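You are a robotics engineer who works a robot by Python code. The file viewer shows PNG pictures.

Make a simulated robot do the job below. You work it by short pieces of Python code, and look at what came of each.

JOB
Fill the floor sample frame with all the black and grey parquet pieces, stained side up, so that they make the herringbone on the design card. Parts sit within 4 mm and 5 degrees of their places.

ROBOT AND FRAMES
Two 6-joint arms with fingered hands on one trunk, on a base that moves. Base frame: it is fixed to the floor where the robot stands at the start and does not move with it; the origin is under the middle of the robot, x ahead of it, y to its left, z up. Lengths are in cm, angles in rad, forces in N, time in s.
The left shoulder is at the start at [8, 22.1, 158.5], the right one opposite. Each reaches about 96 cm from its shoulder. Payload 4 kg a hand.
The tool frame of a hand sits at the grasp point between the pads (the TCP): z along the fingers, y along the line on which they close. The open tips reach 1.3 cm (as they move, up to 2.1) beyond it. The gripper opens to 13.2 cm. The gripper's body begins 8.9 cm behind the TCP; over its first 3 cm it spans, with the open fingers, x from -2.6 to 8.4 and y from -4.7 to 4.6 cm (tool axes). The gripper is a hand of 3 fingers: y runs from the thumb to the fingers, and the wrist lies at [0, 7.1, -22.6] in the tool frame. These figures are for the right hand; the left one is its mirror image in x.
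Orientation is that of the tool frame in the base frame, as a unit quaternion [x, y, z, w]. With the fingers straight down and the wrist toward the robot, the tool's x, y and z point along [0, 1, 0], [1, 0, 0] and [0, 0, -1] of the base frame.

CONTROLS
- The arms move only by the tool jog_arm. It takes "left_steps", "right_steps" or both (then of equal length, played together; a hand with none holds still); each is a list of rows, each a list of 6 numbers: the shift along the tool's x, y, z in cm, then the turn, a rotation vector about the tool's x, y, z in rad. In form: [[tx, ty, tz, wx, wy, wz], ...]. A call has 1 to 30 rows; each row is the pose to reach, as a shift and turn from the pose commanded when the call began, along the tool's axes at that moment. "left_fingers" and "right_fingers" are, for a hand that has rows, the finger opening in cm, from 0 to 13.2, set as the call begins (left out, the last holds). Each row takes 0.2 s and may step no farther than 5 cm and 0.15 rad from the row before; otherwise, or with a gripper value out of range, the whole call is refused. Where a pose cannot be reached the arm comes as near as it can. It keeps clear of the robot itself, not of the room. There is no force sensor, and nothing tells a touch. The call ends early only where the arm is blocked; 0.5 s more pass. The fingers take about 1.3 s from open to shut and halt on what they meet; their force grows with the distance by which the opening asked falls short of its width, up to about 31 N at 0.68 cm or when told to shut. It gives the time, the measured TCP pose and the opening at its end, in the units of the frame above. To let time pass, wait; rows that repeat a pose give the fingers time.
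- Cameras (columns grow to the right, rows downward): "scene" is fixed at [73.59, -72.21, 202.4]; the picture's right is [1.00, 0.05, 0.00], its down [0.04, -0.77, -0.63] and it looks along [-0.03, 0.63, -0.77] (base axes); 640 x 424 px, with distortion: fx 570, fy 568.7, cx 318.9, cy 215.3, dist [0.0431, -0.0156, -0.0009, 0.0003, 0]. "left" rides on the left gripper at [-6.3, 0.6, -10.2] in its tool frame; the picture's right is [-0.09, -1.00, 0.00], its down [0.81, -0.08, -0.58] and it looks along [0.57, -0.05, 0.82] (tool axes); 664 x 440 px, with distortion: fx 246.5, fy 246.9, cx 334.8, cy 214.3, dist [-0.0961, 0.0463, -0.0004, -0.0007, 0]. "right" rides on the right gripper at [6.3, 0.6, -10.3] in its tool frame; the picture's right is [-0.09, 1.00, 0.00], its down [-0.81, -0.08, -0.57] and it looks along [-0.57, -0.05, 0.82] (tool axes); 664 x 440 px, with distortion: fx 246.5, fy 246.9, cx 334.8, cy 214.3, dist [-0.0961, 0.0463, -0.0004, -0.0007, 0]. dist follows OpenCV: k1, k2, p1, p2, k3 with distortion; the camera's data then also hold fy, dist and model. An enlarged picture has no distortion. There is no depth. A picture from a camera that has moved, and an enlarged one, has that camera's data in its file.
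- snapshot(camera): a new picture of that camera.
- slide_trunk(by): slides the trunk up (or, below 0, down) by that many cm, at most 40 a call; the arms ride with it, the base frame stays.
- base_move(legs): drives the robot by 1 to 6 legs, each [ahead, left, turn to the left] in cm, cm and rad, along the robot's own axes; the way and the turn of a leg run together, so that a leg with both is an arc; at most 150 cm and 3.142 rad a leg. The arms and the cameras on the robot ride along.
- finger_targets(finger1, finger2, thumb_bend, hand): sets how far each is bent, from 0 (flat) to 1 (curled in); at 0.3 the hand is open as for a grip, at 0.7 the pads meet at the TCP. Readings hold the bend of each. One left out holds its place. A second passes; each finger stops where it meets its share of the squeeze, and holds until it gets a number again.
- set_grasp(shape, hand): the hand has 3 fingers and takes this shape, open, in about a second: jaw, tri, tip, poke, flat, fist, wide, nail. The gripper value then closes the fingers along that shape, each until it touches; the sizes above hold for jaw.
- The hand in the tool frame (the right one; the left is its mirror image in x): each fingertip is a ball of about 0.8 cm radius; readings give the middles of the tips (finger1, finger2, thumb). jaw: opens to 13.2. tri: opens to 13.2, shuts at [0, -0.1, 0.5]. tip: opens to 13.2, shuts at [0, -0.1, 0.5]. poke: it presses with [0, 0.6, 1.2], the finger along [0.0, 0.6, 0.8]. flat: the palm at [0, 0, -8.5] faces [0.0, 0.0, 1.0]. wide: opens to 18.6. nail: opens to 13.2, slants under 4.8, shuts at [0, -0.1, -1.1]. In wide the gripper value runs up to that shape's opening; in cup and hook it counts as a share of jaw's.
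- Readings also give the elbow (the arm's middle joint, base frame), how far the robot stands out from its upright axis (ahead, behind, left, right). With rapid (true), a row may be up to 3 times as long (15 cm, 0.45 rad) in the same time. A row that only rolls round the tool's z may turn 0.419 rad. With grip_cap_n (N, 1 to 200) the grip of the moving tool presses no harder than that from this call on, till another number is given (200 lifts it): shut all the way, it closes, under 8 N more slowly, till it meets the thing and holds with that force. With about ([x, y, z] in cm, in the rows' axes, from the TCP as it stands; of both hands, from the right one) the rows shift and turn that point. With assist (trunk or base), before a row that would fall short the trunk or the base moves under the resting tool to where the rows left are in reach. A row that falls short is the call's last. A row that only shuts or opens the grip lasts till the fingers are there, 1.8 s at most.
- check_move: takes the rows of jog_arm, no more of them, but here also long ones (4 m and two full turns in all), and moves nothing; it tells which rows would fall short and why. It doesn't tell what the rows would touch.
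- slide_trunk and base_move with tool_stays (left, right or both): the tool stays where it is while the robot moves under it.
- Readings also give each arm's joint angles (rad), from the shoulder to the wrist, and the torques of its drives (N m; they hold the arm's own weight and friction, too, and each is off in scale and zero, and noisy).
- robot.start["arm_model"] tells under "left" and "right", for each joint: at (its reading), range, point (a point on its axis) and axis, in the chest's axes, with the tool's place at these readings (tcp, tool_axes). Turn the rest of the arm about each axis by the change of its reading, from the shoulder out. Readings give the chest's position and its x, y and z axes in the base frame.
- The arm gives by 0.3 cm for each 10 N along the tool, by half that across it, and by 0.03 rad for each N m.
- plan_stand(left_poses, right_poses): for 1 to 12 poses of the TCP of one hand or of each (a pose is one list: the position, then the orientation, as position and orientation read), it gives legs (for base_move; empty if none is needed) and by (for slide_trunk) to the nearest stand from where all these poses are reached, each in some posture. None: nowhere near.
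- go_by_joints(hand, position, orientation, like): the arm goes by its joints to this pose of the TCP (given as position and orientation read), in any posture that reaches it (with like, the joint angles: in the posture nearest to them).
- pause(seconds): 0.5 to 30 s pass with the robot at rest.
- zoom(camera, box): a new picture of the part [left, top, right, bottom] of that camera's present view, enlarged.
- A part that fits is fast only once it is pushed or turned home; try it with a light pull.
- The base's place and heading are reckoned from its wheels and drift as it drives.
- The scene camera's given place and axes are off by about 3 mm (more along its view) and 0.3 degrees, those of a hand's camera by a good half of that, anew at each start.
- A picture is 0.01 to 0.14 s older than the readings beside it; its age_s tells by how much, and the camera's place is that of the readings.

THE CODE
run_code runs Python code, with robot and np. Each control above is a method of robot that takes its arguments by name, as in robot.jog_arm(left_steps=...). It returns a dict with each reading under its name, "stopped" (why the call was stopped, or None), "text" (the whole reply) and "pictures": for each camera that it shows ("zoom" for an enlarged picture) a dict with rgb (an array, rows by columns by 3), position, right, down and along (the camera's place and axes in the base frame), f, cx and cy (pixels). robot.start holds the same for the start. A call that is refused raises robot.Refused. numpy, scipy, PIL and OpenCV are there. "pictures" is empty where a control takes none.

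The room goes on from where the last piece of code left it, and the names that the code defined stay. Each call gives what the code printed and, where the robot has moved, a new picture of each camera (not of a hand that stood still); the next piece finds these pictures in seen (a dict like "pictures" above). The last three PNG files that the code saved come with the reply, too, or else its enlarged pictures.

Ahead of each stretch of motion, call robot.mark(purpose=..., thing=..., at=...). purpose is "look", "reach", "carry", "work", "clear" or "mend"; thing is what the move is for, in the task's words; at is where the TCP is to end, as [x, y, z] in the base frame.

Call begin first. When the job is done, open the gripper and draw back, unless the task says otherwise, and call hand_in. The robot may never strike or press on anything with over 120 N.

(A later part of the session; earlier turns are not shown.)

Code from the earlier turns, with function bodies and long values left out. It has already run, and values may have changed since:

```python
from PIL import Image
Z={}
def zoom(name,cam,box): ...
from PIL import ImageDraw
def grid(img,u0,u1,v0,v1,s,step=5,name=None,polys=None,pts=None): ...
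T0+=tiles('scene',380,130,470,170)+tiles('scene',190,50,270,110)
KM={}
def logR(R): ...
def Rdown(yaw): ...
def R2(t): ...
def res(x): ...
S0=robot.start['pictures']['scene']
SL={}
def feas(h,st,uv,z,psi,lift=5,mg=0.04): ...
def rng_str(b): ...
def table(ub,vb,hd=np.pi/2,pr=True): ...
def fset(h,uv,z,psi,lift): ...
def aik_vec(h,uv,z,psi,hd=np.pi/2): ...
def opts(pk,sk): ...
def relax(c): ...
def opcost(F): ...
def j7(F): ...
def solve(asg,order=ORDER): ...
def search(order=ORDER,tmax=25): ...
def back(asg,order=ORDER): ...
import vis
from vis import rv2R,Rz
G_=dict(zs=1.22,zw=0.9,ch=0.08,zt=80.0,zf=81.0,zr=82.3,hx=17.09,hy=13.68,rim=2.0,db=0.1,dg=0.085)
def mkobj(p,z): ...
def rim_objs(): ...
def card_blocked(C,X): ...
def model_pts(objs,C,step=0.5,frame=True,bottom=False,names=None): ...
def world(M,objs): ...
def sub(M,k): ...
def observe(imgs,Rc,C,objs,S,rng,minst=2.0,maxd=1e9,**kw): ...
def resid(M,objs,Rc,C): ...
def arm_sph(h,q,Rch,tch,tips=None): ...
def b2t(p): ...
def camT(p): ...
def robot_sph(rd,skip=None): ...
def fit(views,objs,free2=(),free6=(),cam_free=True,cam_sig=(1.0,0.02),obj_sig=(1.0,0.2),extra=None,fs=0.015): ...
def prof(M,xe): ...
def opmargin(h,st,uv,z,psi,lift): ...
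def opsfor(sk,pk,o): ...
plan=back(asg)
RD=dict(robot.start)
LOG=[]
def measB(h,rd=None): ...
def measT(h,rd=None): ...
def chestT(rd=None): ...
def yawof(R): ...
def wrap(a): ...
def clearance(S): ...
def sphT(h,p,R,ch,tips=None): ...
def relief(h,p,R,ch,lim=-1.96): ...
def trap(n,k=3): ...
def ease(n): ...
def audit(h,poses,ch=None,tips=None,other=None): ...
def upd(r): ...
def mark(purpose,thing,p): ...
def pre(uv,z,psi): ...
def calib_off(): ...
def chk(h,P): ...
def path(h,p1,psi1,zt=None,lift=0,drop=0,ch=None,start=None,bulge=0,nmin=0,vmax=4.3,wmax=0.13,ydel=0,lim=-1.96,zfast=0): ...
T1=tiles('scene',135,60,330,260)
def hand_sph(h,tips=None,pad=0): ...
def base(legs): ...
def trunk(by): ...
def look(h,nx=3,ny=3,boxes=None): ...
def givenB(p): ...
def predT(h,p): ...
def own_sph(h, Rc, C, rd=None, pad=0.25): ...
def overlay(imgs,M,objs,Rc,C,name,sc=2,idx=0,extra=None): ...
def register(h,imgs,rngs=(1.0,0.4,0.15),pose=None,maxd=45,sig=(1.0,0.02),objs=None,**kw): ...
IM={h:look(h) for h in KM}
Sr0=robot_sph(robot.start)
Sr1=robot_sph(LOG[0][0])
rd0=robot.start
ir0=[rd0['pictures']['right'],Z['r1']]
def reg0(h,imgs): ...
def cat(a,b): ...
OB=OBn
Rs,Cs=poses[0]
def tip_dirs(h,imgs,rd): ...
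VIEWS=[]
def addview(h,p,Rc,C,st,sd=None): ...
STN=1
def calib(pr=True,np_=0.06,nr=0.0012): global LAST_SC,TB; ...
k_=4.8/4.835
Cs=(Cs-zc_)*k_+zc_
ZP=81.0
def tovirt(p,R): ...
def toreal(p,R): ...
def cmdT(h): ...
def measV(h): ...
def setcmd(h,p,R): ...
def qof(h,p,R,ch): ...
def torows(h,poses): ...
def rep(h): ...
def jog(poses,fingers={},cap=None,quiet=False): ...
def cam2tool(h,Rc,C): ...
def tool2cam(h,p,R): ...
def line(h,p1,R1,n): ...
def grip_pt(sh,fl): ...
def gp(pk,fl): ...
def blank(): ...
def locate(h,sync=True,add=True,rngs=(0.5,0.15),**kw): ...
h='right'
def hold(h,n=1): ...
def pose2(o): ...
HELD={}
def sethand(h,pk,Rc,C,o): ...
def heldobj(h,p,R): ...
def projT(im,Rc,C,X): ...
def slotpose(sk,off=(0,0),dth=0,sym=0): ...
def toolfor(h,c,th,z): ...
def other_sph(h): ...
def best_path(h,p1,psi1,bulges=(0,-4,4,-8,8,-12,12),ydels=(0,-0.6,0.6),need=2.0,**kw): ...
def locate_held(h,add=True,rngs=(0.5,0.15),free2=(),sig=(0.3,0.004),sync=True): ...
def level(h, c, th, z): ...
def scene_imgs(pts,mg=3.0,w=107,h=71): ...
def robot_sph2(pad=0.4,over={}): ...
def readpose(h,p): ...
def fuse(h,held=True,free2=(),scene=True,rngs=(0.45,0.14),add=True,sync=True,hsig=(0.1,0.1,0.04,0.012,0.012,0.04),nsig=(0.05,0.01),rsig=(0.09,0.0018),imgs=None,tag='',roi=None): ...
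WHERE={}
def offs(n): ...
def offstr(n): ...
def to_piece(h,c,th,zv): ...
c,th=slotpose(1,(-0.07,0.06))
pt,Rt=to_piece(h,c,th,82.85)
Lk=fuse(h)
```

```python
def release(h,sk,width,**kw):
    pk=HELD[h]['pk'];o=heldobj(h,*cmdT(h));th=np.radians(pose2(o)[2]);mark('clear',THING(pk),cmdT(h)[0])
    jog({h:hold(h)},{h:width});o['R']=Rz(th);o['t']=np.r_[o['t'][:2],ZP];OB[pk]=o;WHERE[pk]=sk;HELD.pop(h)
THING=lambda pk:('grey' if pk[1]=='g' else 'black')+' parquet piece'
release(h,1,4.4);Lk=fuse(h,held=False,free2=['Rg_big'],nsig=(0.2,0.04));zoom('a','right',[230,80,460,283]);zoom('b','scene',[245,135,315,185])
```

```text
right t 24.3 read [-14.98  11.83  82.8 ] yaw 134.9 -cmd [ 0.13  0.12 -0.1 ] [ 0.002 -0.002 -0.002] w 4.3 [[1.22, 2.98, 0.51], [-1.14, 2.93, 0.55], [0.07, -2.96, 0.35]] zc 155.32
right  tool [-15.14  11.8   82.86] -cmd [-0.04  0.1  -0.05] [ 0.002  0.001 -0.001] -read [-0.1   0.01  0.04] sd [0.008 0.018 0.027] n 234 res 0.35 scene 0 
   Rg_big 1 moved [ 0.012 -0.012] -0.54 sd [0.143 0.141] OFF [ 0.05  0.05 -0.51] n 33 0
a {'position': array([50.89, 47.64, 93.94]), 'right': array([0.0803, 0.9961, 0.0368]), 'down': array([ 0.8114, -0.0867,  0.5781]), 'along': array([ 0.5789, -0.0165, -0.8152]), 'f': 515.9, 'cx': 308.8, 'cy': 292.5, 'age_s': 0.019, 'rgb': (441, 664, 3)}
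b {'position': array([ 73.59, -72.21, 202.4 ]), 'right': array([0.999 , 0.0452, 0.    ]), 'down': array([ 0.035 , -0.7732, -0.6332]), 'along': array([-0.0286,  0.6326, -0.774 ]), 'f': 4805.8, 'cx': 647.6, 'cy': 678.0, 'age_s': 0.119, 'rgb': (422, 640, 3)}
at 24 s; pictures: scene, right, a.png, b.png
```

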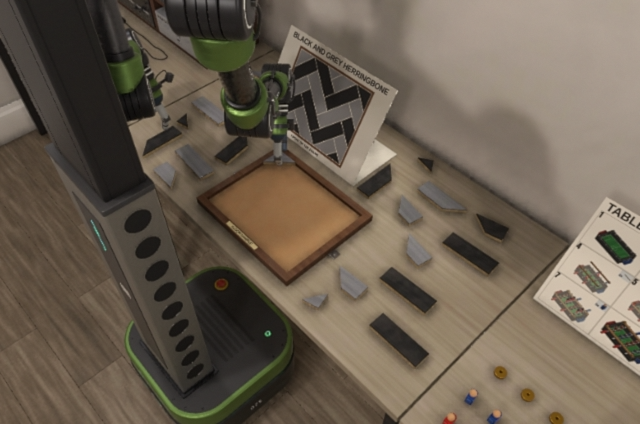

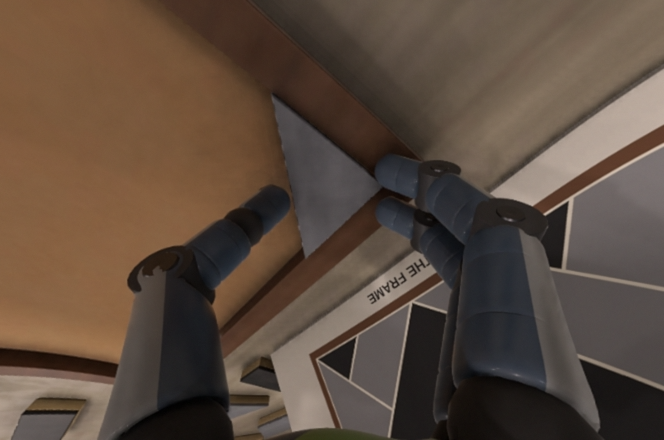

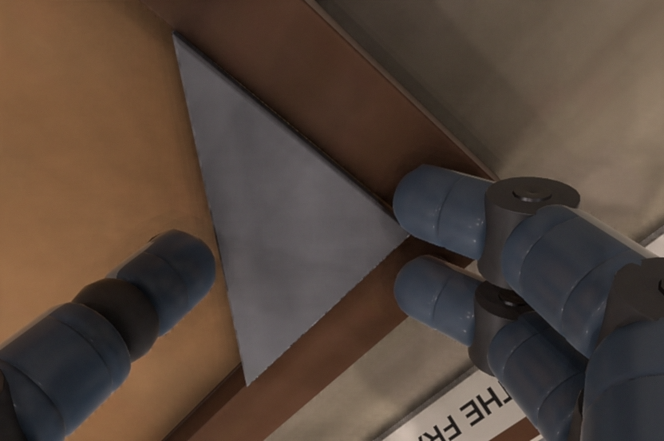

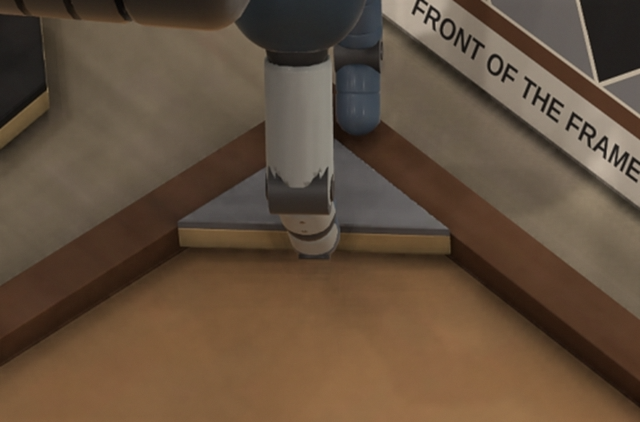

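```python
st_={h_:cmdT(h_) for h_ in KM};real={h_:toreal(*st_[h_]) for h_ in KM}
VR=np.eye(3);VT=np.array([0,0,0.5])
print(list(calib_off()))
def opm(h,uv,z,psi,ch,lift):
    out=[]
    for dz in (0,lift):
        q=qof(h,np.r_[uv,z+dz],Rdown(psi),ch)
        if q is None: return -1
        r=KM[h]['rng'];out.append(min(np.minimum(q-r[:,0],r[:,1]-q).min(),q[2]-0.3))
    return min(out)
def sp(sk,fl,sym=0):
    s=SL[sk];g,wd=grip_pt(s['sh'],fl);th=s['th']+sym*np.pi;return s['c']+R2(th)@g,wrap(th+np.pi/2+fl*np.pi)
ch=chestT()
for sk,pk,(h_,fl,f2),_,_ in plan[1:13]:
    row=[]
    for dz in (-2,0,1,2,3):
        c2=(ch[0],ch[1]+[0,0,dz]);a=gp(pk,fl);b=sp(sk,f2)
        row.append('%5.2f/%5.2f'%(opm(h_,a[0],81.3,a[1],c2,2.5),opm(h_,b[0],83.1,b[1],c2,1.3)))
    print(sk,pk,h_,fl,f2,' '.join(row),np.round(np.degrees([a[1],b[1]])))
```

```text
[('left', array([0.47, 0.25, 0.01]), array([-0.0037,  0.0012, -0.    ])), ('right', array([ 0.54,  0.15, -0.11]), array([-0.0043,  0.002 , -0.0025]))]
2 Lb_trap2 left 0 0  0.00/ 0.34  0.05/ 0.39  0.08/ 0.41  0.11/ 0.44  0.13/ 0.46 [-179.  135.]
3 Lg_trap left 1 1  0.21/ 0.35  0.24/ 0.39  0.26/ 0.42  0.28/ 0.44  0.17/ 0.46 [-88. -45.]
4 Lb_trap1 left 0 0  0.16/ 0.54  0.21/ 0.58  0.23/ 0.60  0.26/ 0.63  0.28/ 0.65 [ 10. 135.]
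5 Lg_st2 left 0 0  0.17/ 0.12  0.23/ 0.17  0.26/ 0.20  0.30/ 0.22  0.30/ 0.25 [160. -45.]
6 Lb_tri left 0 0  0.62/ 0.26  0.66/ 0.30  0.68/ 0.33  0.70/ 0.35  0.72/ 0.38 [-122.   90.]
7 Rg_trap right 0 0  0.31/ 0.25  0.34/ 0.30  0.23/ 0.32  0.05/ 0.34 -1.00/ 0.36 [ -93. -135.]
8 Rb_rect3 right 1 1  0.46/ 0.32  0.46/ 0.36  0.46/ 0.38  0.46/ 0.41  0.46/ 0.43 [-91.  45.]
9 Lg_rect1 left 1 0  0.61/ 0.16  0.65/ 0.18  0.67/ 0.19  0.69/ 0.20  0.71/ 0.21 [ -89. -135.]
10 Rb_trap right 0 0  0.49/ 0.18  0.54/ 0.23  0.50/ 0.26  0.42/ 0.28  0.33/ 0.31 [ 0. 45.]
11 Rg_tri right 0 0  0.03/ 0.42  0.08/ 0.45  0.11/ 0.46  0.14/ 0.48  0.16/ 0.50 [-29. -90.]
12 Rg_st3 right 1 1  0.09/ 0.81  0.14/ 0.84  0.17/ 0.84  0.19/ 0.85  0.22/ 0.86 [ 94. -45.]
13 Rb_rect2 right 1 0  0.13/-0.05  0.19/ 0.01  0.22/ 0.04  0.25/ 0.07  0.29/ 0.10 [ 92. 135.]
at 24 s; pictures: none, as the robot has not moved
```

```python
def resync(h):
    setcmd(h,*measV(h))
resync('left')
uv,ps=gp('Rg_trap',0);PR=best_path('right',np.r_[uv,85.5],ps,zt=85.5,lift=2,wmax=0.14,need=3.5)
uvl,psl=gp('Lb_trap2',0);PL=path('left',np.r_[uvl,83.6],psl,nmin=10);print(audit('left',PL))
cr,cl=chk('right',PR),chk('left',PL);print(cr,cl)
if cr==cl=='every row is in reach':
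    PL=[cmdT('left')]*(len(PR)-len(PL))+PL
    mark('reach','black parquet piece',PL[-1][0]);jog({'right':PR,'left':PL},{'right':6.0})
    Lk=fuse('left',held=False,free2=['Rg_big'],nsig=(0.05,0.02));Lr=fuse('right',held=False);calib(3);blank()
```

```text
path {'n': 33.0, 'mg': 0.05, 'dq': 0.16, 'tilt': 0.18, 'q3': 0.93, 'q2': -0.01, 'card': 4.53, 'wall': 7.0, 'box': 41.17, 'card2': 26.61, 'arm': 13.91} bulge -8 0
{'n': 10.0, 'mg': 0.05, 'dq': 0.03, 'tilt': 0.11, 'q3': 1.71, 'q2': -0.46, 'card': 27.91, 'wall': 47.85, 'box': 27.66, 'card2': 87.51}
every row is in reach every row is in reach
right t 32.7 read [26.65 34.54 85.34] yaw -93.2 -cmd [ 0.16 -0.06 -0.16] [-0.008  0.003  0.001] w 6.03 [[1.16, 3.9, 0.48], [-1.21, 3.89, 0.49], [-0.04, -3.92, 0.37]] zc 155.26
left t 32.7 read [-46.44  -8.97  83.5 ] yaw -178.5 -cmd [ 0.31 -0.06 -0.1 ] [0.003 0.007 0.003] w 5.97 [[-1.25, 3.83, 0.53], [1.17, 3.84, 0.52], [0.08, -3.86, 0.35]] zc 155.26
left  tool [-46.5   -8.96  83.69] -cmd [ 0.25 -0.06  0.09] [0.003 0.007 0.003] -read [0.02 0.03 0.11] sd [0.006 0.008 0.014] n 260 res 0.20 scene 34 3.42
   Rg_big 1 moved [-0.086  0.088] -1.14 sd [0.043 0.043] OFF [-0.03  0.14 -1.65] n 0 34
right  tool [26.65 34.42 85.36] -cmd [ 0.16 -0.18 -0.14] [-0.008  0.006  0.   ] -read [ 0.02 -0.14  0.04] sd [0.009 0.006 0.012] n 245 res 0.34 scene 0 
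HE {'left': ([0.049, 0.055, 0.074], [0.0016, -0.0003, -0.0017]), 'right': ([-0.127, 0.085, 0.298], [0.0019, -0.0015, -0.002])} dz 0.368 sc 1.0001 st [ 0.187  0.227  0.002  0.479  0.232 -0.006]
  right 1 [-20.   8.  93.] [-0.039  0.028 -0.   ] [-0.0009 -0.0013 -0.0014]
  left 1 [-47.  -3.  94.] [0.073 0.037 0.017] [-0.0005  0.0007  0.0002]
  right 1 [33. 34. 96.] [ 0.044 -0.142  0.035] [-0.0007  0.0016  0.0003]
at 33 s; pictures: scene, right, left
```

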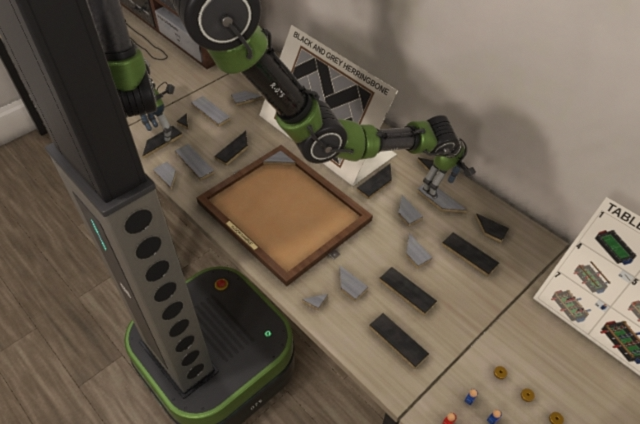

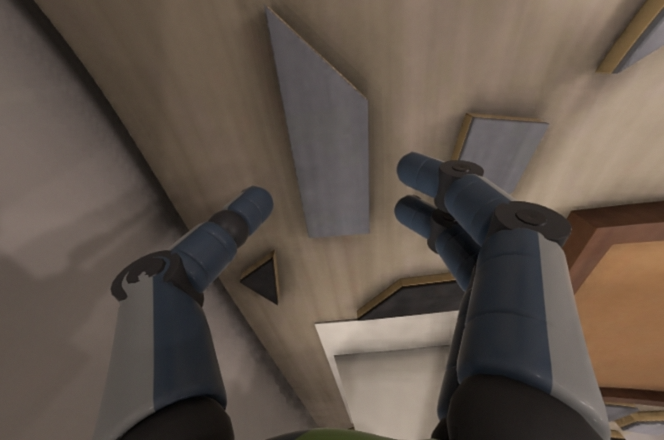

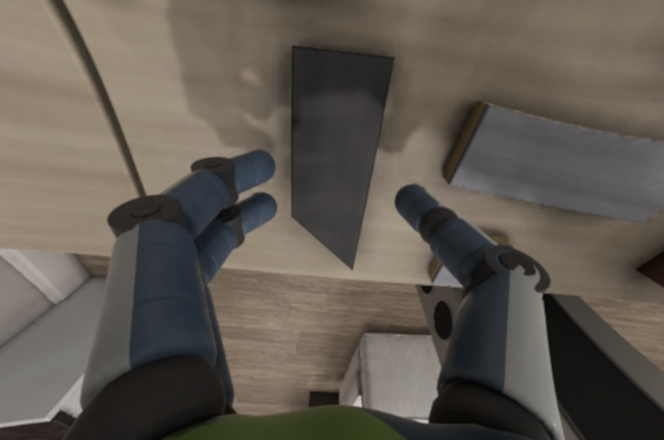

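```python
print(OB['Rg_big']['t'],set(Lk['Ms']['ty']),np.round(resid(Lk['Ms'],Lk['objs'],Rs,Cs),2),np.round(Lk['Ms']['st']))
overlay(Lk['simgs'],Lk['Ms'],Lk['objs'],Rs,Cs,'ov',sc=2)
o=OB['Rg_big'];o=dict(o);c,th=slotpose(1,(0.05,0.05));o['t']=np.r_[c,ZP];o['R']=Rz(th);OB['Rg_big']=o
def orthoT(imgs,Rc,C,box,z,s,name,objs=(),step=2):
    u0,u1,v0,v1=box;nu=int((u1-u0)*s);nv=int((v1-v0)*s);uu,vv=np.meshgrid(u0+(np.arange(nu)+.5)/s,v1-(np.arange(nv)+.5)/s)
    Xc=(np.stack([uu,vv,np.full_like(uu,z)],-1).reshape(-1,3)-C)@Rc;x=Xc[:,:2]/Xc[:,2:];idx=vis.pick_img(imgs,x,2);idx[Xc[:,2]<1]=-1;out=np.zeros((len(x),3))
    for i,im in enumerate(imgs):
        k=idx==i
        if k.any(): out[k]=vis.samp(im,x[k])
    img=np.clip(255*(out/255)**0.7,0,255).reshape(nv,nu,3).astype(np.uint8);I=grid(img,*box,s,step=step);d=ImageDraw.Draw(I)
    for o in objs:
        P=o['poly']@o['R'][:2,:2].T+o['t'][:2]
        for i in range(len(P)):
            for a in np.linspace(0,1,int(np.linalg.norm(P[i]-P[i-1])*2)+1): q=P[i]*a+P[i-1]*(1-a);d.point([(q[0]-u0)*s-.5,(v1-q[1])*s-.5],fill=(0,255,0))
    I.save(name+'.png');return img
orthoT(Lk['simgs'],Rs,Cs,(-19,-8,5,16),ZP+1.26,60,'a',[o],1);
```

```text
[-14.74223523  11.45629993  81.        ] {np.str_('near')} [-0.03 -0.04 -0.03 -0.04 -0.04 -0.05 -0.06 -0.06 -0.06 -0.06 -0.07 -0.08
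 -0.09 -0.09 -0.09 -0.1  -0.1  -0.11 -0.11 -0.11 -0.12 -0.13 -0.14 -0.14
 -0.14 -0.14 -0.15 -0.15 -0.16 -0.17 -0.17 -0.17 -0.18 -0.18] [12. 12. 12. 12. 12. 12. 12. 12. 12. 12. 12. 12. 12. 12. 12. 12. 12. 11.
 11. 11. 11. 12. 11. 11. 11. 11. 11. 12. 12. 12. 11. 11. 11. 11.]
at 33 s; pictures: ov.png, a.png
```

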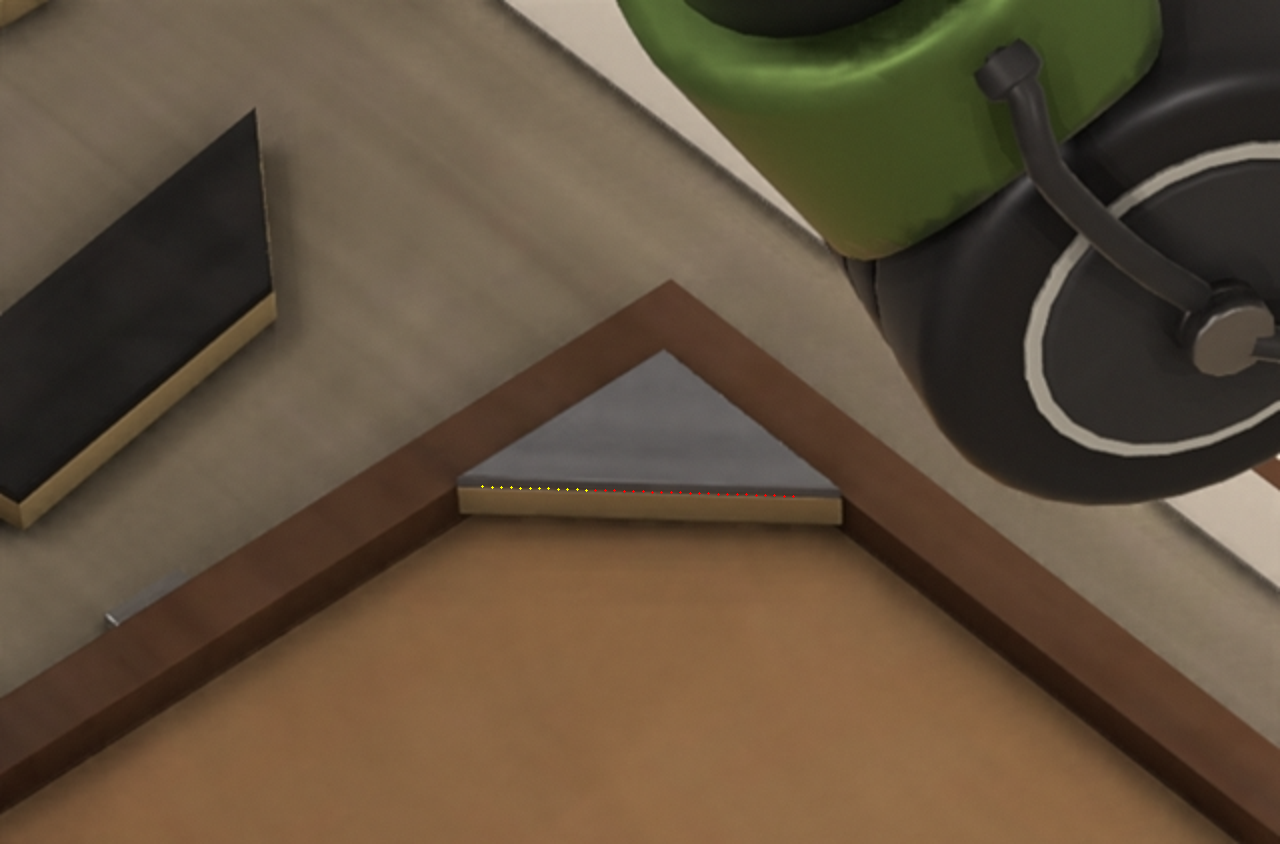

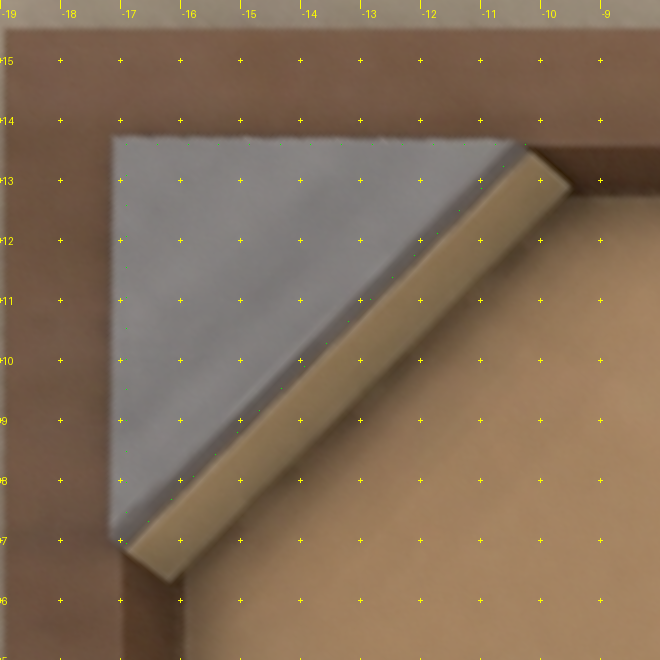

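```python
zoom('a','right',[340,265,420,330]);zoom('b','right',[230,240,320,312]);zoom('c','right',[555,190,664,300])
```

```text
a {'position': array([106.85,  29.64,  96.42]), 'right': array([-0.7979, -0.6027,  0.0068]), 'down': array([-0.4888,  0.6536,  0.5779]), 'along': array([-0.3528,  0.4578, -0.8161]), 'f': 1590.1, 'cx': 31.8, 'cy': -327.9, 'age_s': 0.041, 'rgb': (441, 664, 3)}
b {'position': array([106.85,  29.64,  96.42]), 'right': array([-0.7979, -0.6027,  0.0068]), 'down': array([-0.4888,  0.6536,  0.5779]), 'along': array([-0.3528,  0.4578, -0.8161]), 'f': 1453.8, 'cx': 693.3, 'cy': -151.7, 'age_s': 0.041, 'rgb': (441, 664, 3)}
c {'position': array([106.85,  29.64,  96.42]), 'right': array([-0.7979, -0.6027,  0.0068]), 'down': array([-0.4888,  0.6536,  0.5779]), 'along': array([-0.3528,  0.4578, -0.8161]), 'f': 938.4, 'cx': -706.8, 'cy': 96.8, 'age_s': 0.041, 'rgb': (441, 664, 3)}
at 33 s; pictures: a.png, b.png, c.png
```

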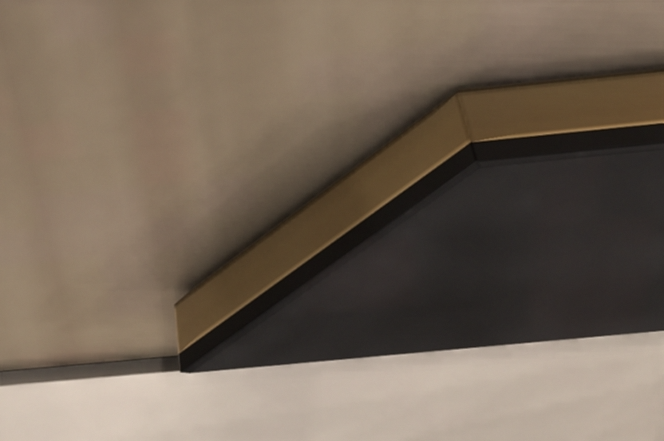

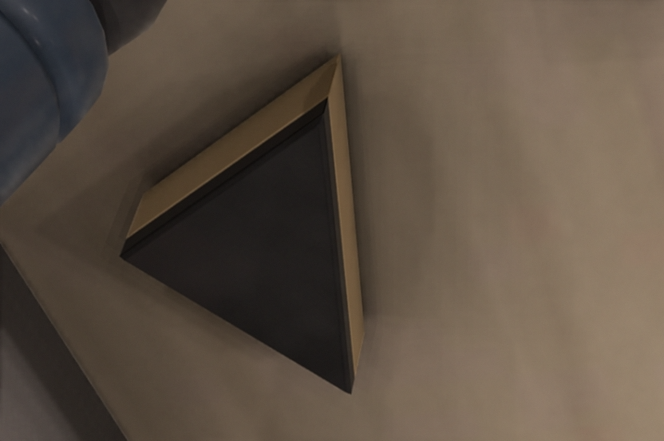

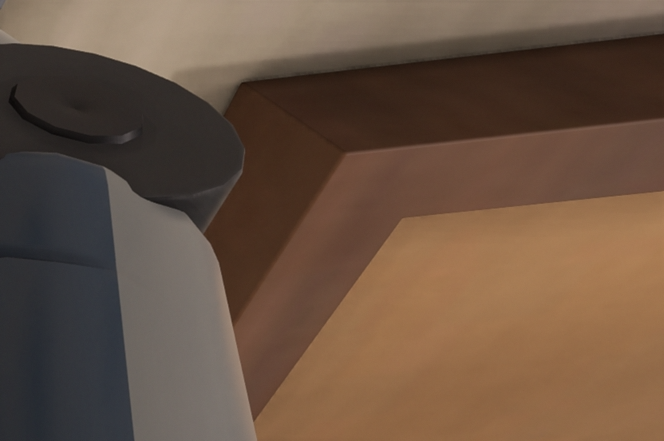

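```python
Rc,C=Lr['Rc'],Lr['C'];imgs=Lr['imgs']+[Z['a'],Z['b'],Z['c']]
tabO={n:o for n,o in OB.items() if n not in WHERE}
Mr=observe(imgs,Rc,C,tabO,own_sph('right',Rc,C),0.3,maxd=60,minst=1.5,step=0.4,bottom=True);Mr=sub(Mr,Mr['ty']!='bot')
OB0=dict(tabO)
Msc=cat(observe(T0,Rs,Cs,tabO,Sr0*[k_,k_,1,1],0.2,step=0.8,bottom=True,names=[n for n in tabO if n[0]=='R']),observe(T1,Rs,Cs,tabO,Sr1*[k_,k_,1,1],0.2,step=0.8,bottom=True,names=[n for n in tabO if n[0]=='L']));Msc=sub(Msc,Msc['ty']!='bot')
v2=VIEWS[2];Mr1=observe(IM['right'],v2['Rc'],v2['C'],tabO,own_sph('right',v2['Rc'],v2['C'],LOG[1][0]),0.3,maxd=75,minst=1.5,step=0.6,bottom=True);Mr1=sub(Mr1,Mr1['ty']!='bot')
v1=VIEWS[1];Mr0=observe(ir0,v1['Rc'],v1['C'],tabO,own_sph('right',v1['Rc'],v1['C'],rd0,0.5),0.3,maxd=50,minst=1.5,step=0.3,bottom=True);Mr0=sub(Mr0,Mr0['ty']!='bot')
def prof2(M,xe):
    M=dict(M);X=M['x'].copy();ty=M['ty'];fr=M['nm']=='frame';top=fr&np.isin(ty,['in_s','in_c','out_s','out_c'])
    X[top,2]+=xe[0];X[ty=='in_b',2]+=xe[1];X[ty=='out_b',2]+=xe[2]
    X[fr,0]+=np.sign(X[fr,0])*xe[3]*(np.abs(M['n'][fr,0])>.5);X[fr,1]+=np.sign(X[fr,1])*xe[4]*(np.abs(M['n'][fr,1])>.5)
    X[fr]+=M['n'][fr]*xe[5];X[fr,:2]+=xe[6:8];M['x']=X;return M
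vs=[dict(M=Msc,Rc=Rs,C=Cs),dict(M=Mr,Rc=Rc,C=C),dict(M=Mr1,Rc=v2['Rc'],C=v2['C']),dict(M=Mr0,Rc=v1['Rc'],C=v1['C'])]
cams,ob,xe,sd,r=fit(vs,tabO,cam_sig=(0.3,0.005),extra=(8,prof2))
print(np.round(xe,3),np.round(sd[-8:],3),np.median(np.abs(r)));print(G_,cams[0][1]-Cs,logR(cams[0][0]@Rs.T))
for v,c_ in zip(vs,cams):
    e=resid(prof2(v['M'],xe),ob,*c_);print({str(t):(int((v['M']['ty']==t).sum()),round(float(np.median(e[v['M']['ty']==t])),3)) for t in set(v['M']['ty'])})
```

```text
[-0.009 -0.023 -0.065 -0.011 -0.013  0.001 -0.017 -0.005] [0.011 0.017 0.014 0.005 0.004 0.003 0.01  0.007] 0.28974459424556437
{'zs': 1.26, 'zw': 0.936, 'ch': 0.065, 'zt': 79.92, 'zf': 80.92, 'zr': 82.2, 'hx': 17.02, 'hy': 13.62, 'rim': 1.97, 'db': 0.1, 'dg': 0.085} [-0.01106951  0.00596438  0.01610477] [-1.21252275e-04 -9.66597422e-05 -6.03555592e-05]
{'out_b': (104, 0.001), 'in_s': (80, -0.004), 'in_c': (76, -0.002), 'out_c': (105, -0.002), 'far': (297, -0.0), 'out_s': (99, -0.001), 'in_b': (74, 0.003), 'near': (328, 0.0)}
{'out_b': (13, -0.0), 'in_s': (10, -0.001), 'far': (111, 0.007), 'out_c': (10, -0.002), 'near': (90, 0.006)}
{'out_b': (25, 0.009), 'in_s': (47, 0.003), 'in_c': (10, -0.057), 'out_c': (25, 0.026), 'far': (104, 0.001), 'out_s': (47, 0.01), 'in_b': (5, -0.488), 'near': (138, -0.001)}
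{'in_s': (3, 0.294), 'in_c': (2, -0.01), 'far': (107, 0.001), 'out_s': (12, 0.016), 'out_c': (14, 0.201), 'near': (87, 0.003)}
at 33 s; pictures: none, as the robot has not moved
```

```python
G_.update(zr=82.19,zf=80.9,zt=79.855,hx=17.01,hy=13.61);ZP=81.2
Rs,Cs=cams[0];sh_=np.array([0.017,0.005,0]);Cs=Cs+sh_
for n in tabO: OB[n]=dict(OB[n],t=OB[n]['t']+sh_)
for v in VIEWS[:7]: v['C']=v['C']+sh_
c,th=slotpose(1,(-0.02,0.04));OB['Rg_big']=dict(OB['Rg_big'],t=np.r_[c,ZP],R=Rz(th))
HB=1.35
def descend(h,pk,fl,hb=None,off=(0,0)):
    uv,ps=gp(pk,fl);t=np.r_[uv+off,80+(hb or HB)];mark('reach',THING(pk),t);p0,R0=cmdT(h)
    v=logR(Rdown(ps)@R0.T);n=4;a=np.array([0.35,0.85,1,1]);b=ease(n)
    jog({h:[(np.r_[p0[:2]+(t[:2]-p0[:2])*a[i],p0[2]+(t[2]-p0[2])*b[i]],rv2R(v*a[i])@R0) for i in range(n)]},quiet=True)
    L=fuse(h,held=False,tag='at piece');print('  off grip',np.round(Rdown(ps).T@(L['p']-t),2),'tilt',np.round(logR(L['R']@Rdown(ps).T),3));return L
def grab(h,pk,cap=8):
    p,R=cmdT(h);o=OB[pk];mark('reach',THING(pk),p);jog({h:hold(h)},{h:0},cap=cap,quiet=True)
    HELD[h]=dict(pk=pk,R=R.T@o['R'],t=R.T@(o['t']+[0,0,0.03]-p));print('  w',RD[h+'_grip_width'],RD[h+'_fingertips'])
    return fuse(h,hsig=(0.15,0.2,0.04,0.006,0.004,0.04),tag='gripped')
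h='left';Lk=descend(h,'Lb_trap2',0);blank()
```

```text
left at piece tool [-46.78  -8.9   81.35] -cmd [-0.05  0.01  0.  ] [-0.005 -0.     0.002] -read [ 0.05 -0.02  0.06] sd [0.004 0.007 0.012] n 244 res 0.24 scene 0 
  off grip [-0.01  0.05 -0.  ] tilt [-0.005 -0.     0.002]
at 34 s; pictures: scene, left
```

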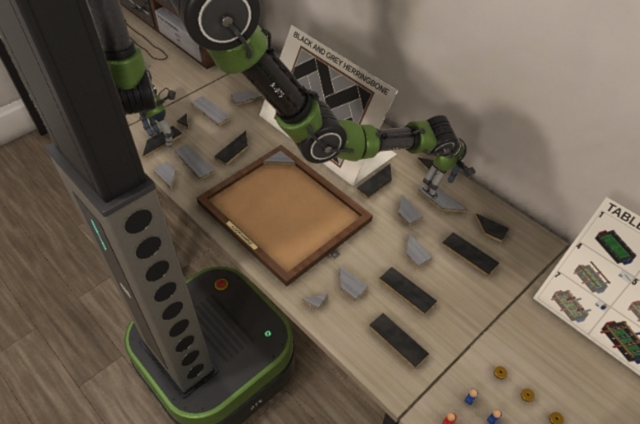

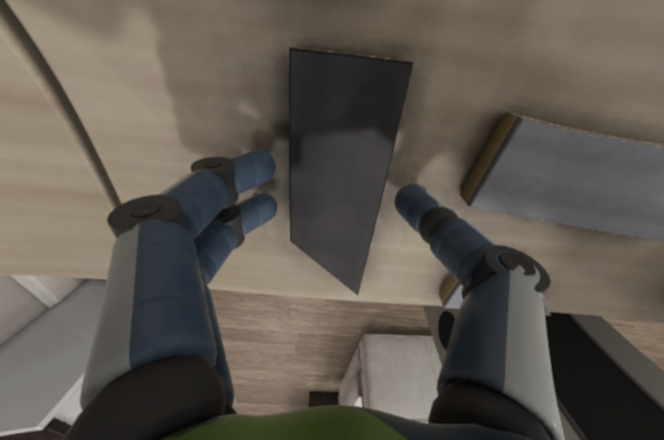

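```python
def tipview(h,L,name='a'):
    z=robot.zoom(camera=h,box=[230,130,460,283])['pictures']['zoom'];pr_,Rr_=toreal(L['p'],L['R']);Rc,C=L['Rc'],L['C']
    I=Image.fromarray(np.clip(255*(z['rgb']/255)**0.7,0,255).astype(np.uint8)).resize((996,661),Image.BICUBIC);d=ImageDraw.Draw(I)
    for t,rad in zip(np.array(RD[h+'_fingertips'])@Rr_.T+pr_,(.8,.8,.9)):
        v=t-C;v/=np.linalg.norm(v);e1=np.cross(v,[0,1,0]);e1/=np.linalg.norm(e1);e2=np.cross(v,e1);a=np.linspace(0,2*np.pi,40)[:,None]
        for x,y in projT(z,Rc,C,t+rad*(np.cos(a)*e1+np.sin(a)*e2))*1.5+.25: d.ellipse([x-1,y-1,x+1,y+1],fill=(255,255,0))
    I.save(name+'.png')
Lk=grab(h,'Lb_trap2');tipview(h,Lk)
```

```text
w 4.38 [[-1.24, 2.91, 0.52], [1.14, 2.9, 0.47], [0.06, -2.95, 0.3]]
left gripped tool [-46.77  -8.89  81.41] -cmd [0.01 0.01 0.06] [ 0.  0. -0.] -read [0.04 0.03 0.03] sd [0.014 0.013 0.019] n 232 res 0.21 scene 36 0.24
  held [ 0.01 -0.23  1.41] slip [ 0.01 -0.02  0.08] [ 0.    -0.002 -0.   ] | piece [-46.541  -8.898  91.326] z 80.00 up [ 0.    -0.003] sd [0.014 0.013 0.016]
at 35 s; pictures: scene, left, a.png
```

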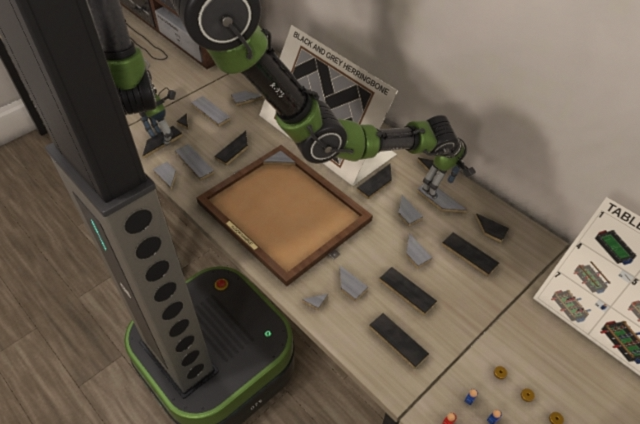

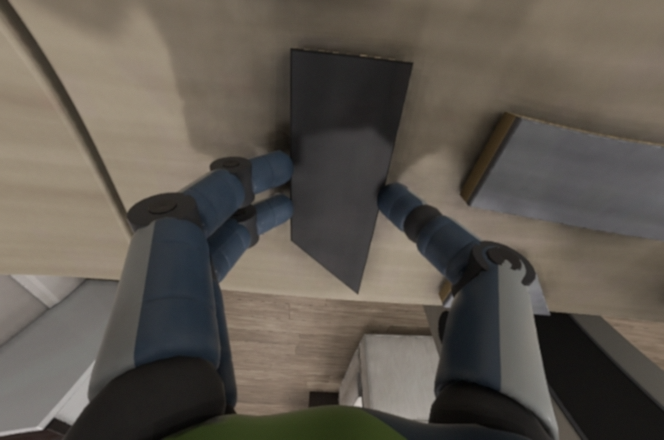

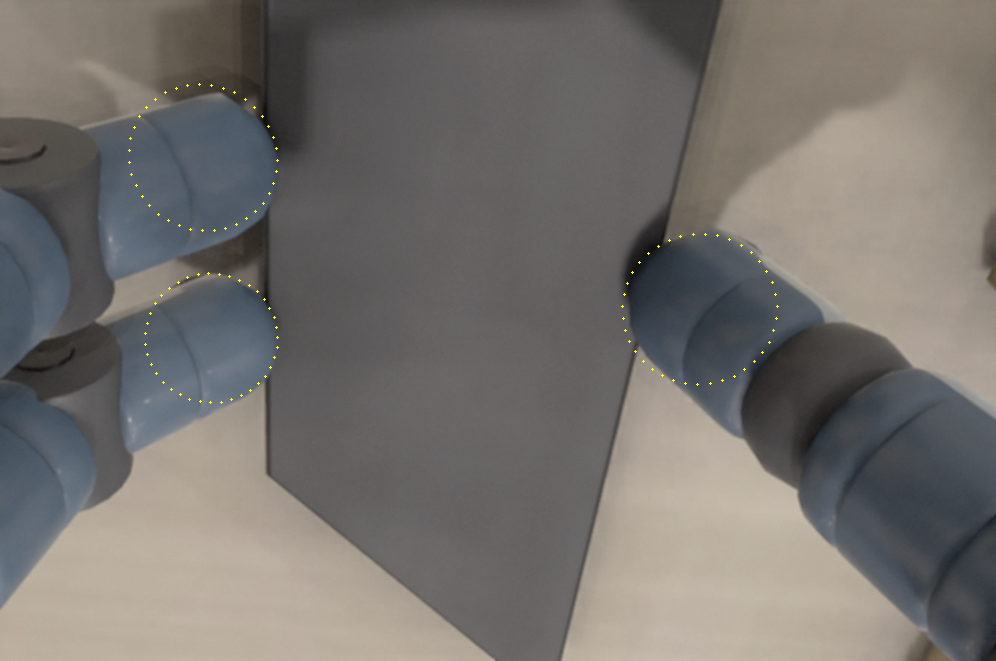

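```python
HBh={'left':1.3,'right':1.15};ZV={'left':83.48,'right':83.32}
def lowest(h,P):
    # smallest gap between the held piece (or the fingertips) and what lies under it
    out=99;pk=HELD[h]['pk'] if h in HELD else None
    for p,R in P:
        X=np.array(RD[h+'_fingertips'])@R.T+p-R@VT-[0,0,0.95]
        if pk:
            o=heldobj(h,p,R);Q=o['poly'];Q=np.vstack([Q*a+np.roll(Q,1,0)*(1-a) for a in (0,.25,.5,.75)]);X=np.vstack([X,np.c_[Q,np.full(len(Q),-0.28)]@o['R'].T+o['t']])
        top=np.full(len(X),79.75);top[(np.abs(X[:,0])<19.6)&(np.abs(X[:,1])<16.2)]=82.55
        for n,o in OB.items():
            if n!=pk and n not in WHERE: top[vis.inpoly(o['poly'],((X-o['t'])@o['R'])[:,:2],0.9)]=81.35
        out=min(out,(X[:,2]-top).min())
    return out
def carry(h,sk,off,sym=0,dth=0,zt=85.6,go=True,**kw):
    c,th=slotpose(sk,off,dth,sym);pt,Rt=level(h,c,th,83.35)
    for z in (zt,zt+0.7,zt+1.4,zt+2.1):
        P=best_path(h,pt,yawof(Rt),zt=z,lift=2,wmax=0.14,**kw);lo=lowest(h,P[2:])
        if lo>0.45: break
    t=chk(h,P);print('low %.2f'%lo,t)
    if not go: return P
    assert t=='every row is in reach' and lo>0.3
    mark('carry',THING(HELD[h]['pk']),pt);jog({h:P},quiet=True)
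    return fuse(h,tag='hover')
def nudge(h,sk,off,zv,n=2,sym=0,dth=0,free2=(),tag=''):
    c,th=slotpose(sk,off,dth,sym);pt,Rt=to_piece(h,c,th,zv);p0,R0=cmdT(h);mark('carry',THING(HELD[h]['pk']),pt)
    if n>=3:
        v=logR(Rt@R0.T);a=np.minimum(ease(n)*1.6,1);b=ease(n);P=[(np.r_[p0[:2]+(pt[:2]-p0[:2])*a[i],p0[2]+(pt[2]-p0[2])*b[i]],rv2R(v*a[i])@R0) for i in range(n)]
    else: P=line(h,pt,Rt,n)
    jog({h:P},quiet=True);L=fuse(h,free2=free2,tag=tag);q=pose2(L['objs'][HELD[h]['pk']])
    print('  OFF slot',sk,np.round(q[:2]-SL[sk]['c'],2),'%.2f deg'%np.degrees(wrap(np.radians(q[2])-SL[sk]['th']-sym*np.pi)),'asked',off,'w',RD[h+'_grip_width']);return L
Lk=carry(h,2,(0.25,-0.25));print(SL[2]['c']);blank()
```

```text
path {'n': 14.0, 'mg': 0.05, 'dq': 0.21, 'tilt': 0.02, 'q3': 1.47, 'q2': -0.43, 'card': 10.6, 'wall': 29.63, 'box': 24.8, 'card2': 68.16, 'arm': 25.88} bulge 4 0
low 0.46 every row is in reach
left hover tool [-12.71   7.45  84.83] -cmd [-0.13  0.06  0.08] [ 0.006  0.    -0.005] -read [-0.07 -0.02  0.02] sd [0.013 0.01  0.015] n 239 res 0.26 scene 25 1.49
  held [ 0.06 -0.25  1.4 ] slip [ 0.05 -0.02 -0.  ] [0.001 0.003 0.039] | piece [-12.57    7.24   42.489] z 83.43 up [-0.004 -0.007] sd [0.045 0.055 0.035]
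[-12.67135352   7.46704761]
at 39 s; pictures: scene, left
```

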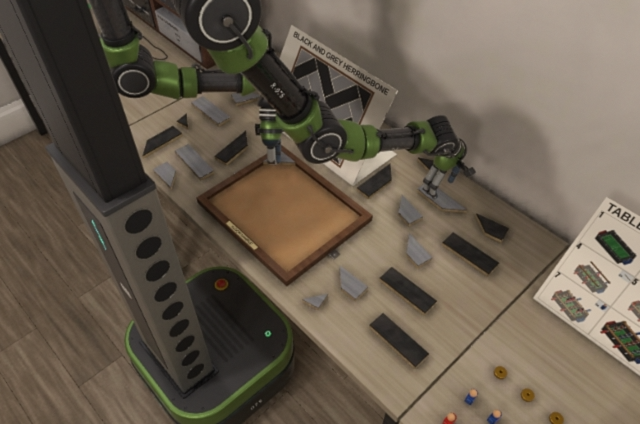

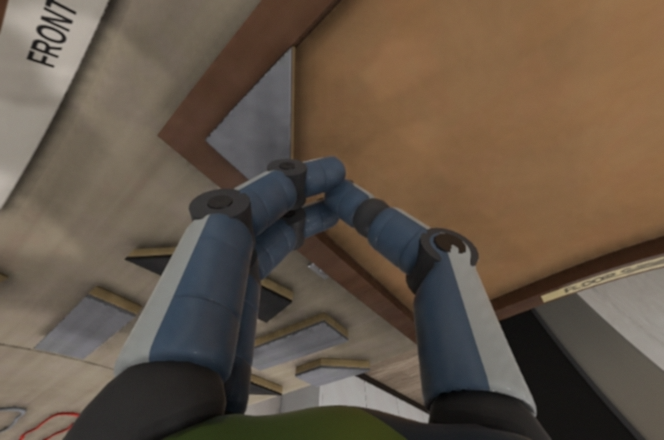

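```python
HELD.pop('left');VIEWS.pop()
def scene_fit(names,rngs=(0.5,0.15),sig=(0.5,0.1),pad=0.4):
    global OB
    pts=np.vstack([np.c_[OB[n]['poly'],np.ones(len(OB[n]['poly']))]@OB[n]['R'].T+OB[n]['t'] for n in names]);si=scene_imgs(pts,1.5);old={n:pose2(OB[n]) for n in names}
    for rng in rngs:
        M=observe(si,Rs,Cs,OB,robot_sph2(pad),rng,step=0.25,names=names,frame=False)
        if M is None or len(M['nm'])<6: print('not seen');return si
        _,ob,_,sd,r=fit([dict(M=M,Rc=Rs,C=Cs)],OB,free2=names,cam_free=False,obj_sig=sig);OB=ob
    for j,n in enumerate(names): print(n,np.round(pose2(OB[n]),2),'moved',np.round(pose2(OB[n])-old[n],2),'n',int((M['nm']==n).sum()),'sd',np.round(sd[3*j:3*j+2],3),'res %.2f'%np.median(np.abs(r)),offstr(n))
    return si
si=scene_fit(['Lb_trap2','Lb_tri'],rngs=(0.7,0.3,0.15));orthoT(si,Rs,Cs,(-54,-39,-20,6),81.26,24,'a',[OB['Lb_trap2'],OB['Lb_tri']])
# use this view of piece 1 to settle the height of a laid piece
imgs=Lk['imgs'];Rc,C=Lk['Rc'],Lk['C'];s1=scene_imgs(OB['Rg_big']['t'],5)
M1=observe(imgs,Rc,C,OB,own_sph('left',Rc,C),0.3,step=0.25,names=['Rg_big'],frame=False,minst=1.0);M2=observe(s1,Rs,Cs,OB,robot_sph2(),0.3,step=0.25,names=['Rg_big'],frame=False)
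print(np.round(resid(M1,OB,Rc,C),2),np.round(resid(M2,OB,Rs,Cs),2) if M2 else None)
orthoT(imgs,Rc,C,(-19,-8,5,16),ZP+1.26,50,'b',[OB['Rg_big']],1);
```

```text
Lb_trap2 [-46.56  -8.9   91.28] moved [ 0.01 -0.   -0.05] n 65 sd [0.021 0.016] res 0.16 
Lb_tri [-49.01   0.96 148.34] moved [ 0.01 -0.   -0.11] n 62 sd [0.017 0.013] res 0.16 
[0.01 0.01 0.01 0.02 0.02 0.02 0.02 0.03 0.03 0.03 0.03 0.04 0.04 0.04
 0.04 0.05 0.05 0.05 0.05 0.05] [-0.02  0.01  0.01  0.02  0.02  0.03  0.03  0.03  0.03  0.03  0.04  0.04
  0.04  0.04  0.04  0.05  0.05]
at 39 s; pictures: a.png, b.png
```

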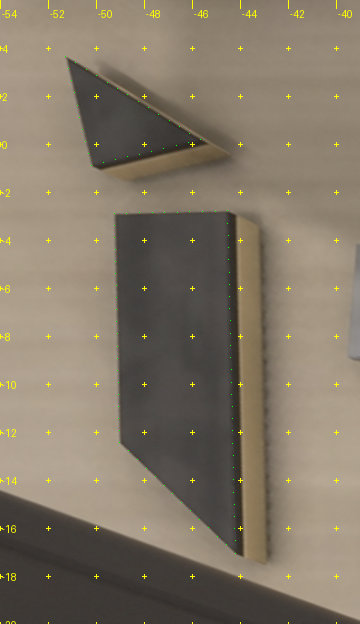

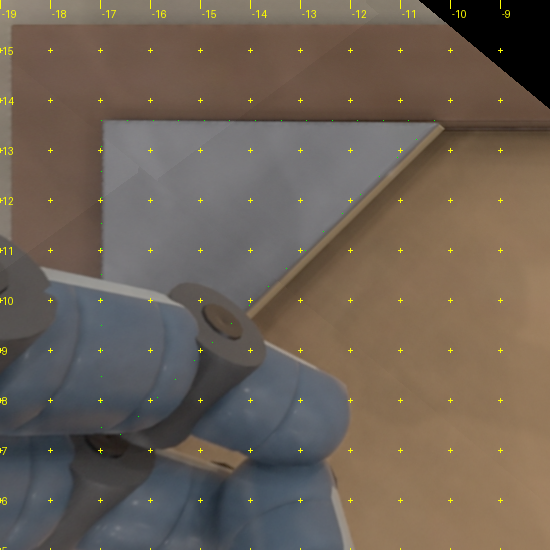

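```python
VR=rv2R([0.03,0,0]);VT=np.array([0,0,0.49]);HBh={'left':1.12,'right':1.02}
c,th=slotpose(1,(0.0,0.02),np.radians(-0.4));OB['Rg_big']=dict(OB['Rg_big'],t=np.r_[c,ZP],R=Rz(th))
def reach(h,pk,fl,zh=83.5,purpose='reach',lift=0,zt=85.0,go=True,pre=1.25,off=(0,0),**kw):
    uv,ps=gp(pk,fl);t=np.r_[uv+off,zh];P=best_path(h,t,ps,zt=zt,lift=lift,wmax=0.14,**kw);lo=lowest(h,P[max(lift-1,0):]);tx=chk(h,P);print('low %.2f'%lo,tx)
    wd=min(grip_pt(OB[pk]['sh'],fl)[1]+pre,13)
    if not go: return P,wd
    assert tx=='every row is in reach' and lo>0.3
    mark(purpose,THING(pk),t);jog({h:P},{h:wd},quiet=True);return fuse(h,held=False,tag='over piece')
def descend(h,pk,fl,hb=None,off=(0,0),purpose='reach'):
    uv,ps=gp(pk,fl);t=np.r_[uv+off,80+(hb or HBh[h])];mark(purpose,THING(pk),t);p0,R0=cmdT(h)
    v=logR(Rdown(ps)@R0.T);n=3;a=np.array([0.6,1,1]);b=ease(n)
    jog({h:[(np.r_[p0[:2]+(t[:2]-p0[:2])*a[i],p0[2]+(t[2]-p0[2])*b[i]],rv2R(v*a[i])@R0) for i in range(n)]},quiet=True)
    L=fuse(h,held=False,tag='at piece');L['err']=Rdown(ps).T@(L['p']-t);print('  off grip',np.round(L['err'],2),'tilt',np.round(logR(Rdown(ps).T@L['R']),3));return L
def grab(h,pk,cap=8,purpose='reach'):
    p,R=cmdT(h);o=OB[pk];mark(purpose,THING(pk),p);jog({h:hold(h)},{h:0},cap=cap,quiet=True)
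    HELD[h]=dict(pk=pk,R=R.T@o['R'],t=R.T@(o['t']+[0,0,0.02]-p))
    L=fuse(h,hsig=(0.15,0.2,0.04,0.006,0.004,0.04),tag='gripped');o=L['objs'][pk];pr_,Rr_=toreal(L['p'],L['R'])
    X=(np.array(RD[h+'_fingertips'])@Rr_.T+pr_-o['t'])@o['R'];P=o['poly'];t=np.roll(P,-1,0)-P;t/=np.linalg.norm(t,axis=1)[:,None];n=np.c_[t[:,1],-t[:,0]]
    print('  w',RD[h+'_grip_width'],RD[h+'_fingertips'],'tip out',np.round((X[:,:2]@n.T-(P*n).sum(1)).max(1),2),'tip height',np.round(X[:,2],2));return L
Lk=reach(h,'Lb_trap2',0,purpose='mend');Lk=descend(h,'Lb_trap2',0,purpose='mend')
if abs(Lk['err'][2])<0.1: Lk=grab(h,'Lb_trap2',purpose='mend');tipview(h,Lk)
```

```text
path {'n': 12.0, 'mg': 0.09, 'dq': 0.22, 'tilt': 0.01, 'q3': 1.5, 'q2': -0.43, 'card': 11.65, 'wall': 30.0, 'box': 25.36, 'card2': 69.25, 'arm': 26.48} bulge -4 0
low 1.27 every row is in reach
left over piece tool [-46.45  -9.1   83.34] -cmd [ 0.27 -0.19 -0.16] [-0.002 -0.005  0.004] -read [-0.01  0.02  0.03] sd [0.005 0.008 0.012] n 253 res 0.21 scene 0 
left at piece tool [-46.83  -8.95  81.24] -cmd [-0.12 -0.05  0.12] [ 0.001  0.004 -0.006] -read [-0.06  0.01  0.02] sd [0.004 0.007 0.011] n 246 res 0.27 scene 0 
  off grip [ 0.05  0.12 -0.12] tilt [-0.004 -0.001  0.006]
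at 43 s; pictures: scene, left, 380_zoom.png, 381_zoom.png, 382_zoom.png
```

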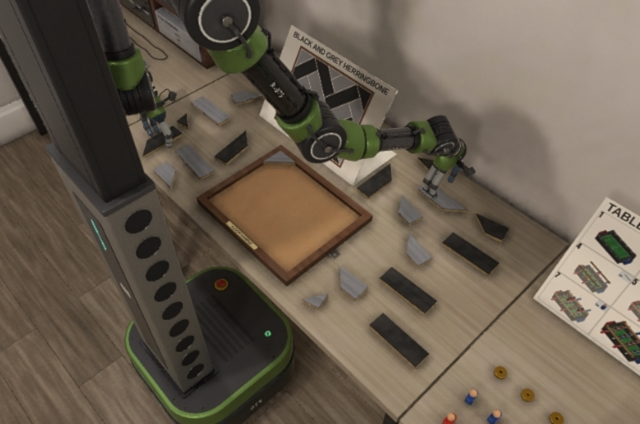

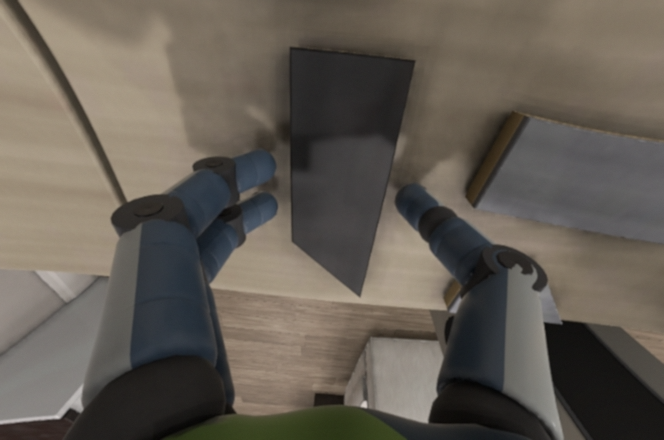

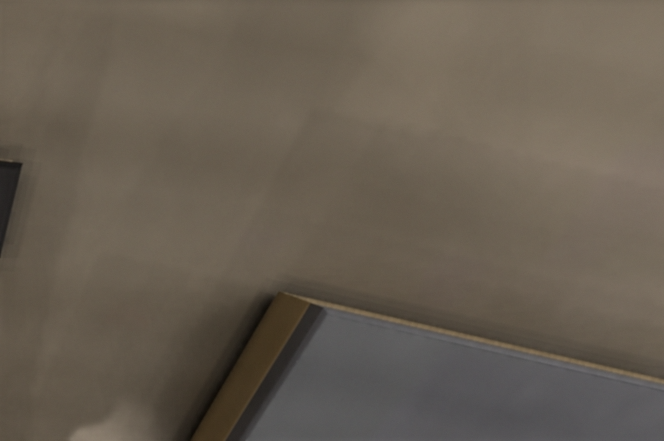

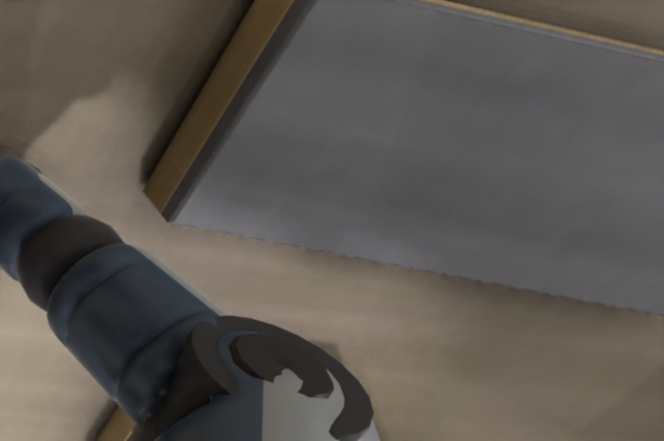

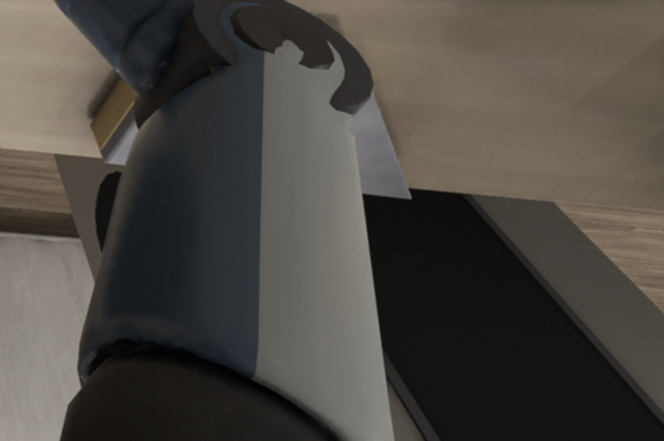

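```python
def settle(h,L,purpose='reach',pk='x?'):
    if abs(L['err'][2])>0.07:
        p,R=cmdT(h);jog({h:[(p+[0,0,L['err'][2]],R)]},quiet=True)
settle(h,Lk);Lk=grab(h,'Lb_trap2',purpose='mend');tipview(h,Lk)
```

```text
left gripped tool [-46.87  -8.94  81.11] -cmd [-0.04  0.01 -0.01] [0.001 0.    0.   ] -read [0.05 0.1  0.06] sd [0.013 0.013 0.019] n 225 res 0.31 scene 36 0.20
  held [-0.04 -0.26  1.04] slip [ 0.01  0.02 -0.05] [-0.001 -0.005  0.002] | piece [-46.612  -8.891  91.194] z 80.06 up [ 0.001 -0.006] sd [0.014 0.013 0.016]
  w 4.39 [[-1.15, 2.93, 0.48], [1.24, 2.94, 0.58], [-0.04, -3.12, 0.41]] tip out [0.66 0.69 0.66] tip height [1.15 1.06 1.02]
at 45 s; pictures: scene, left, a.png
```

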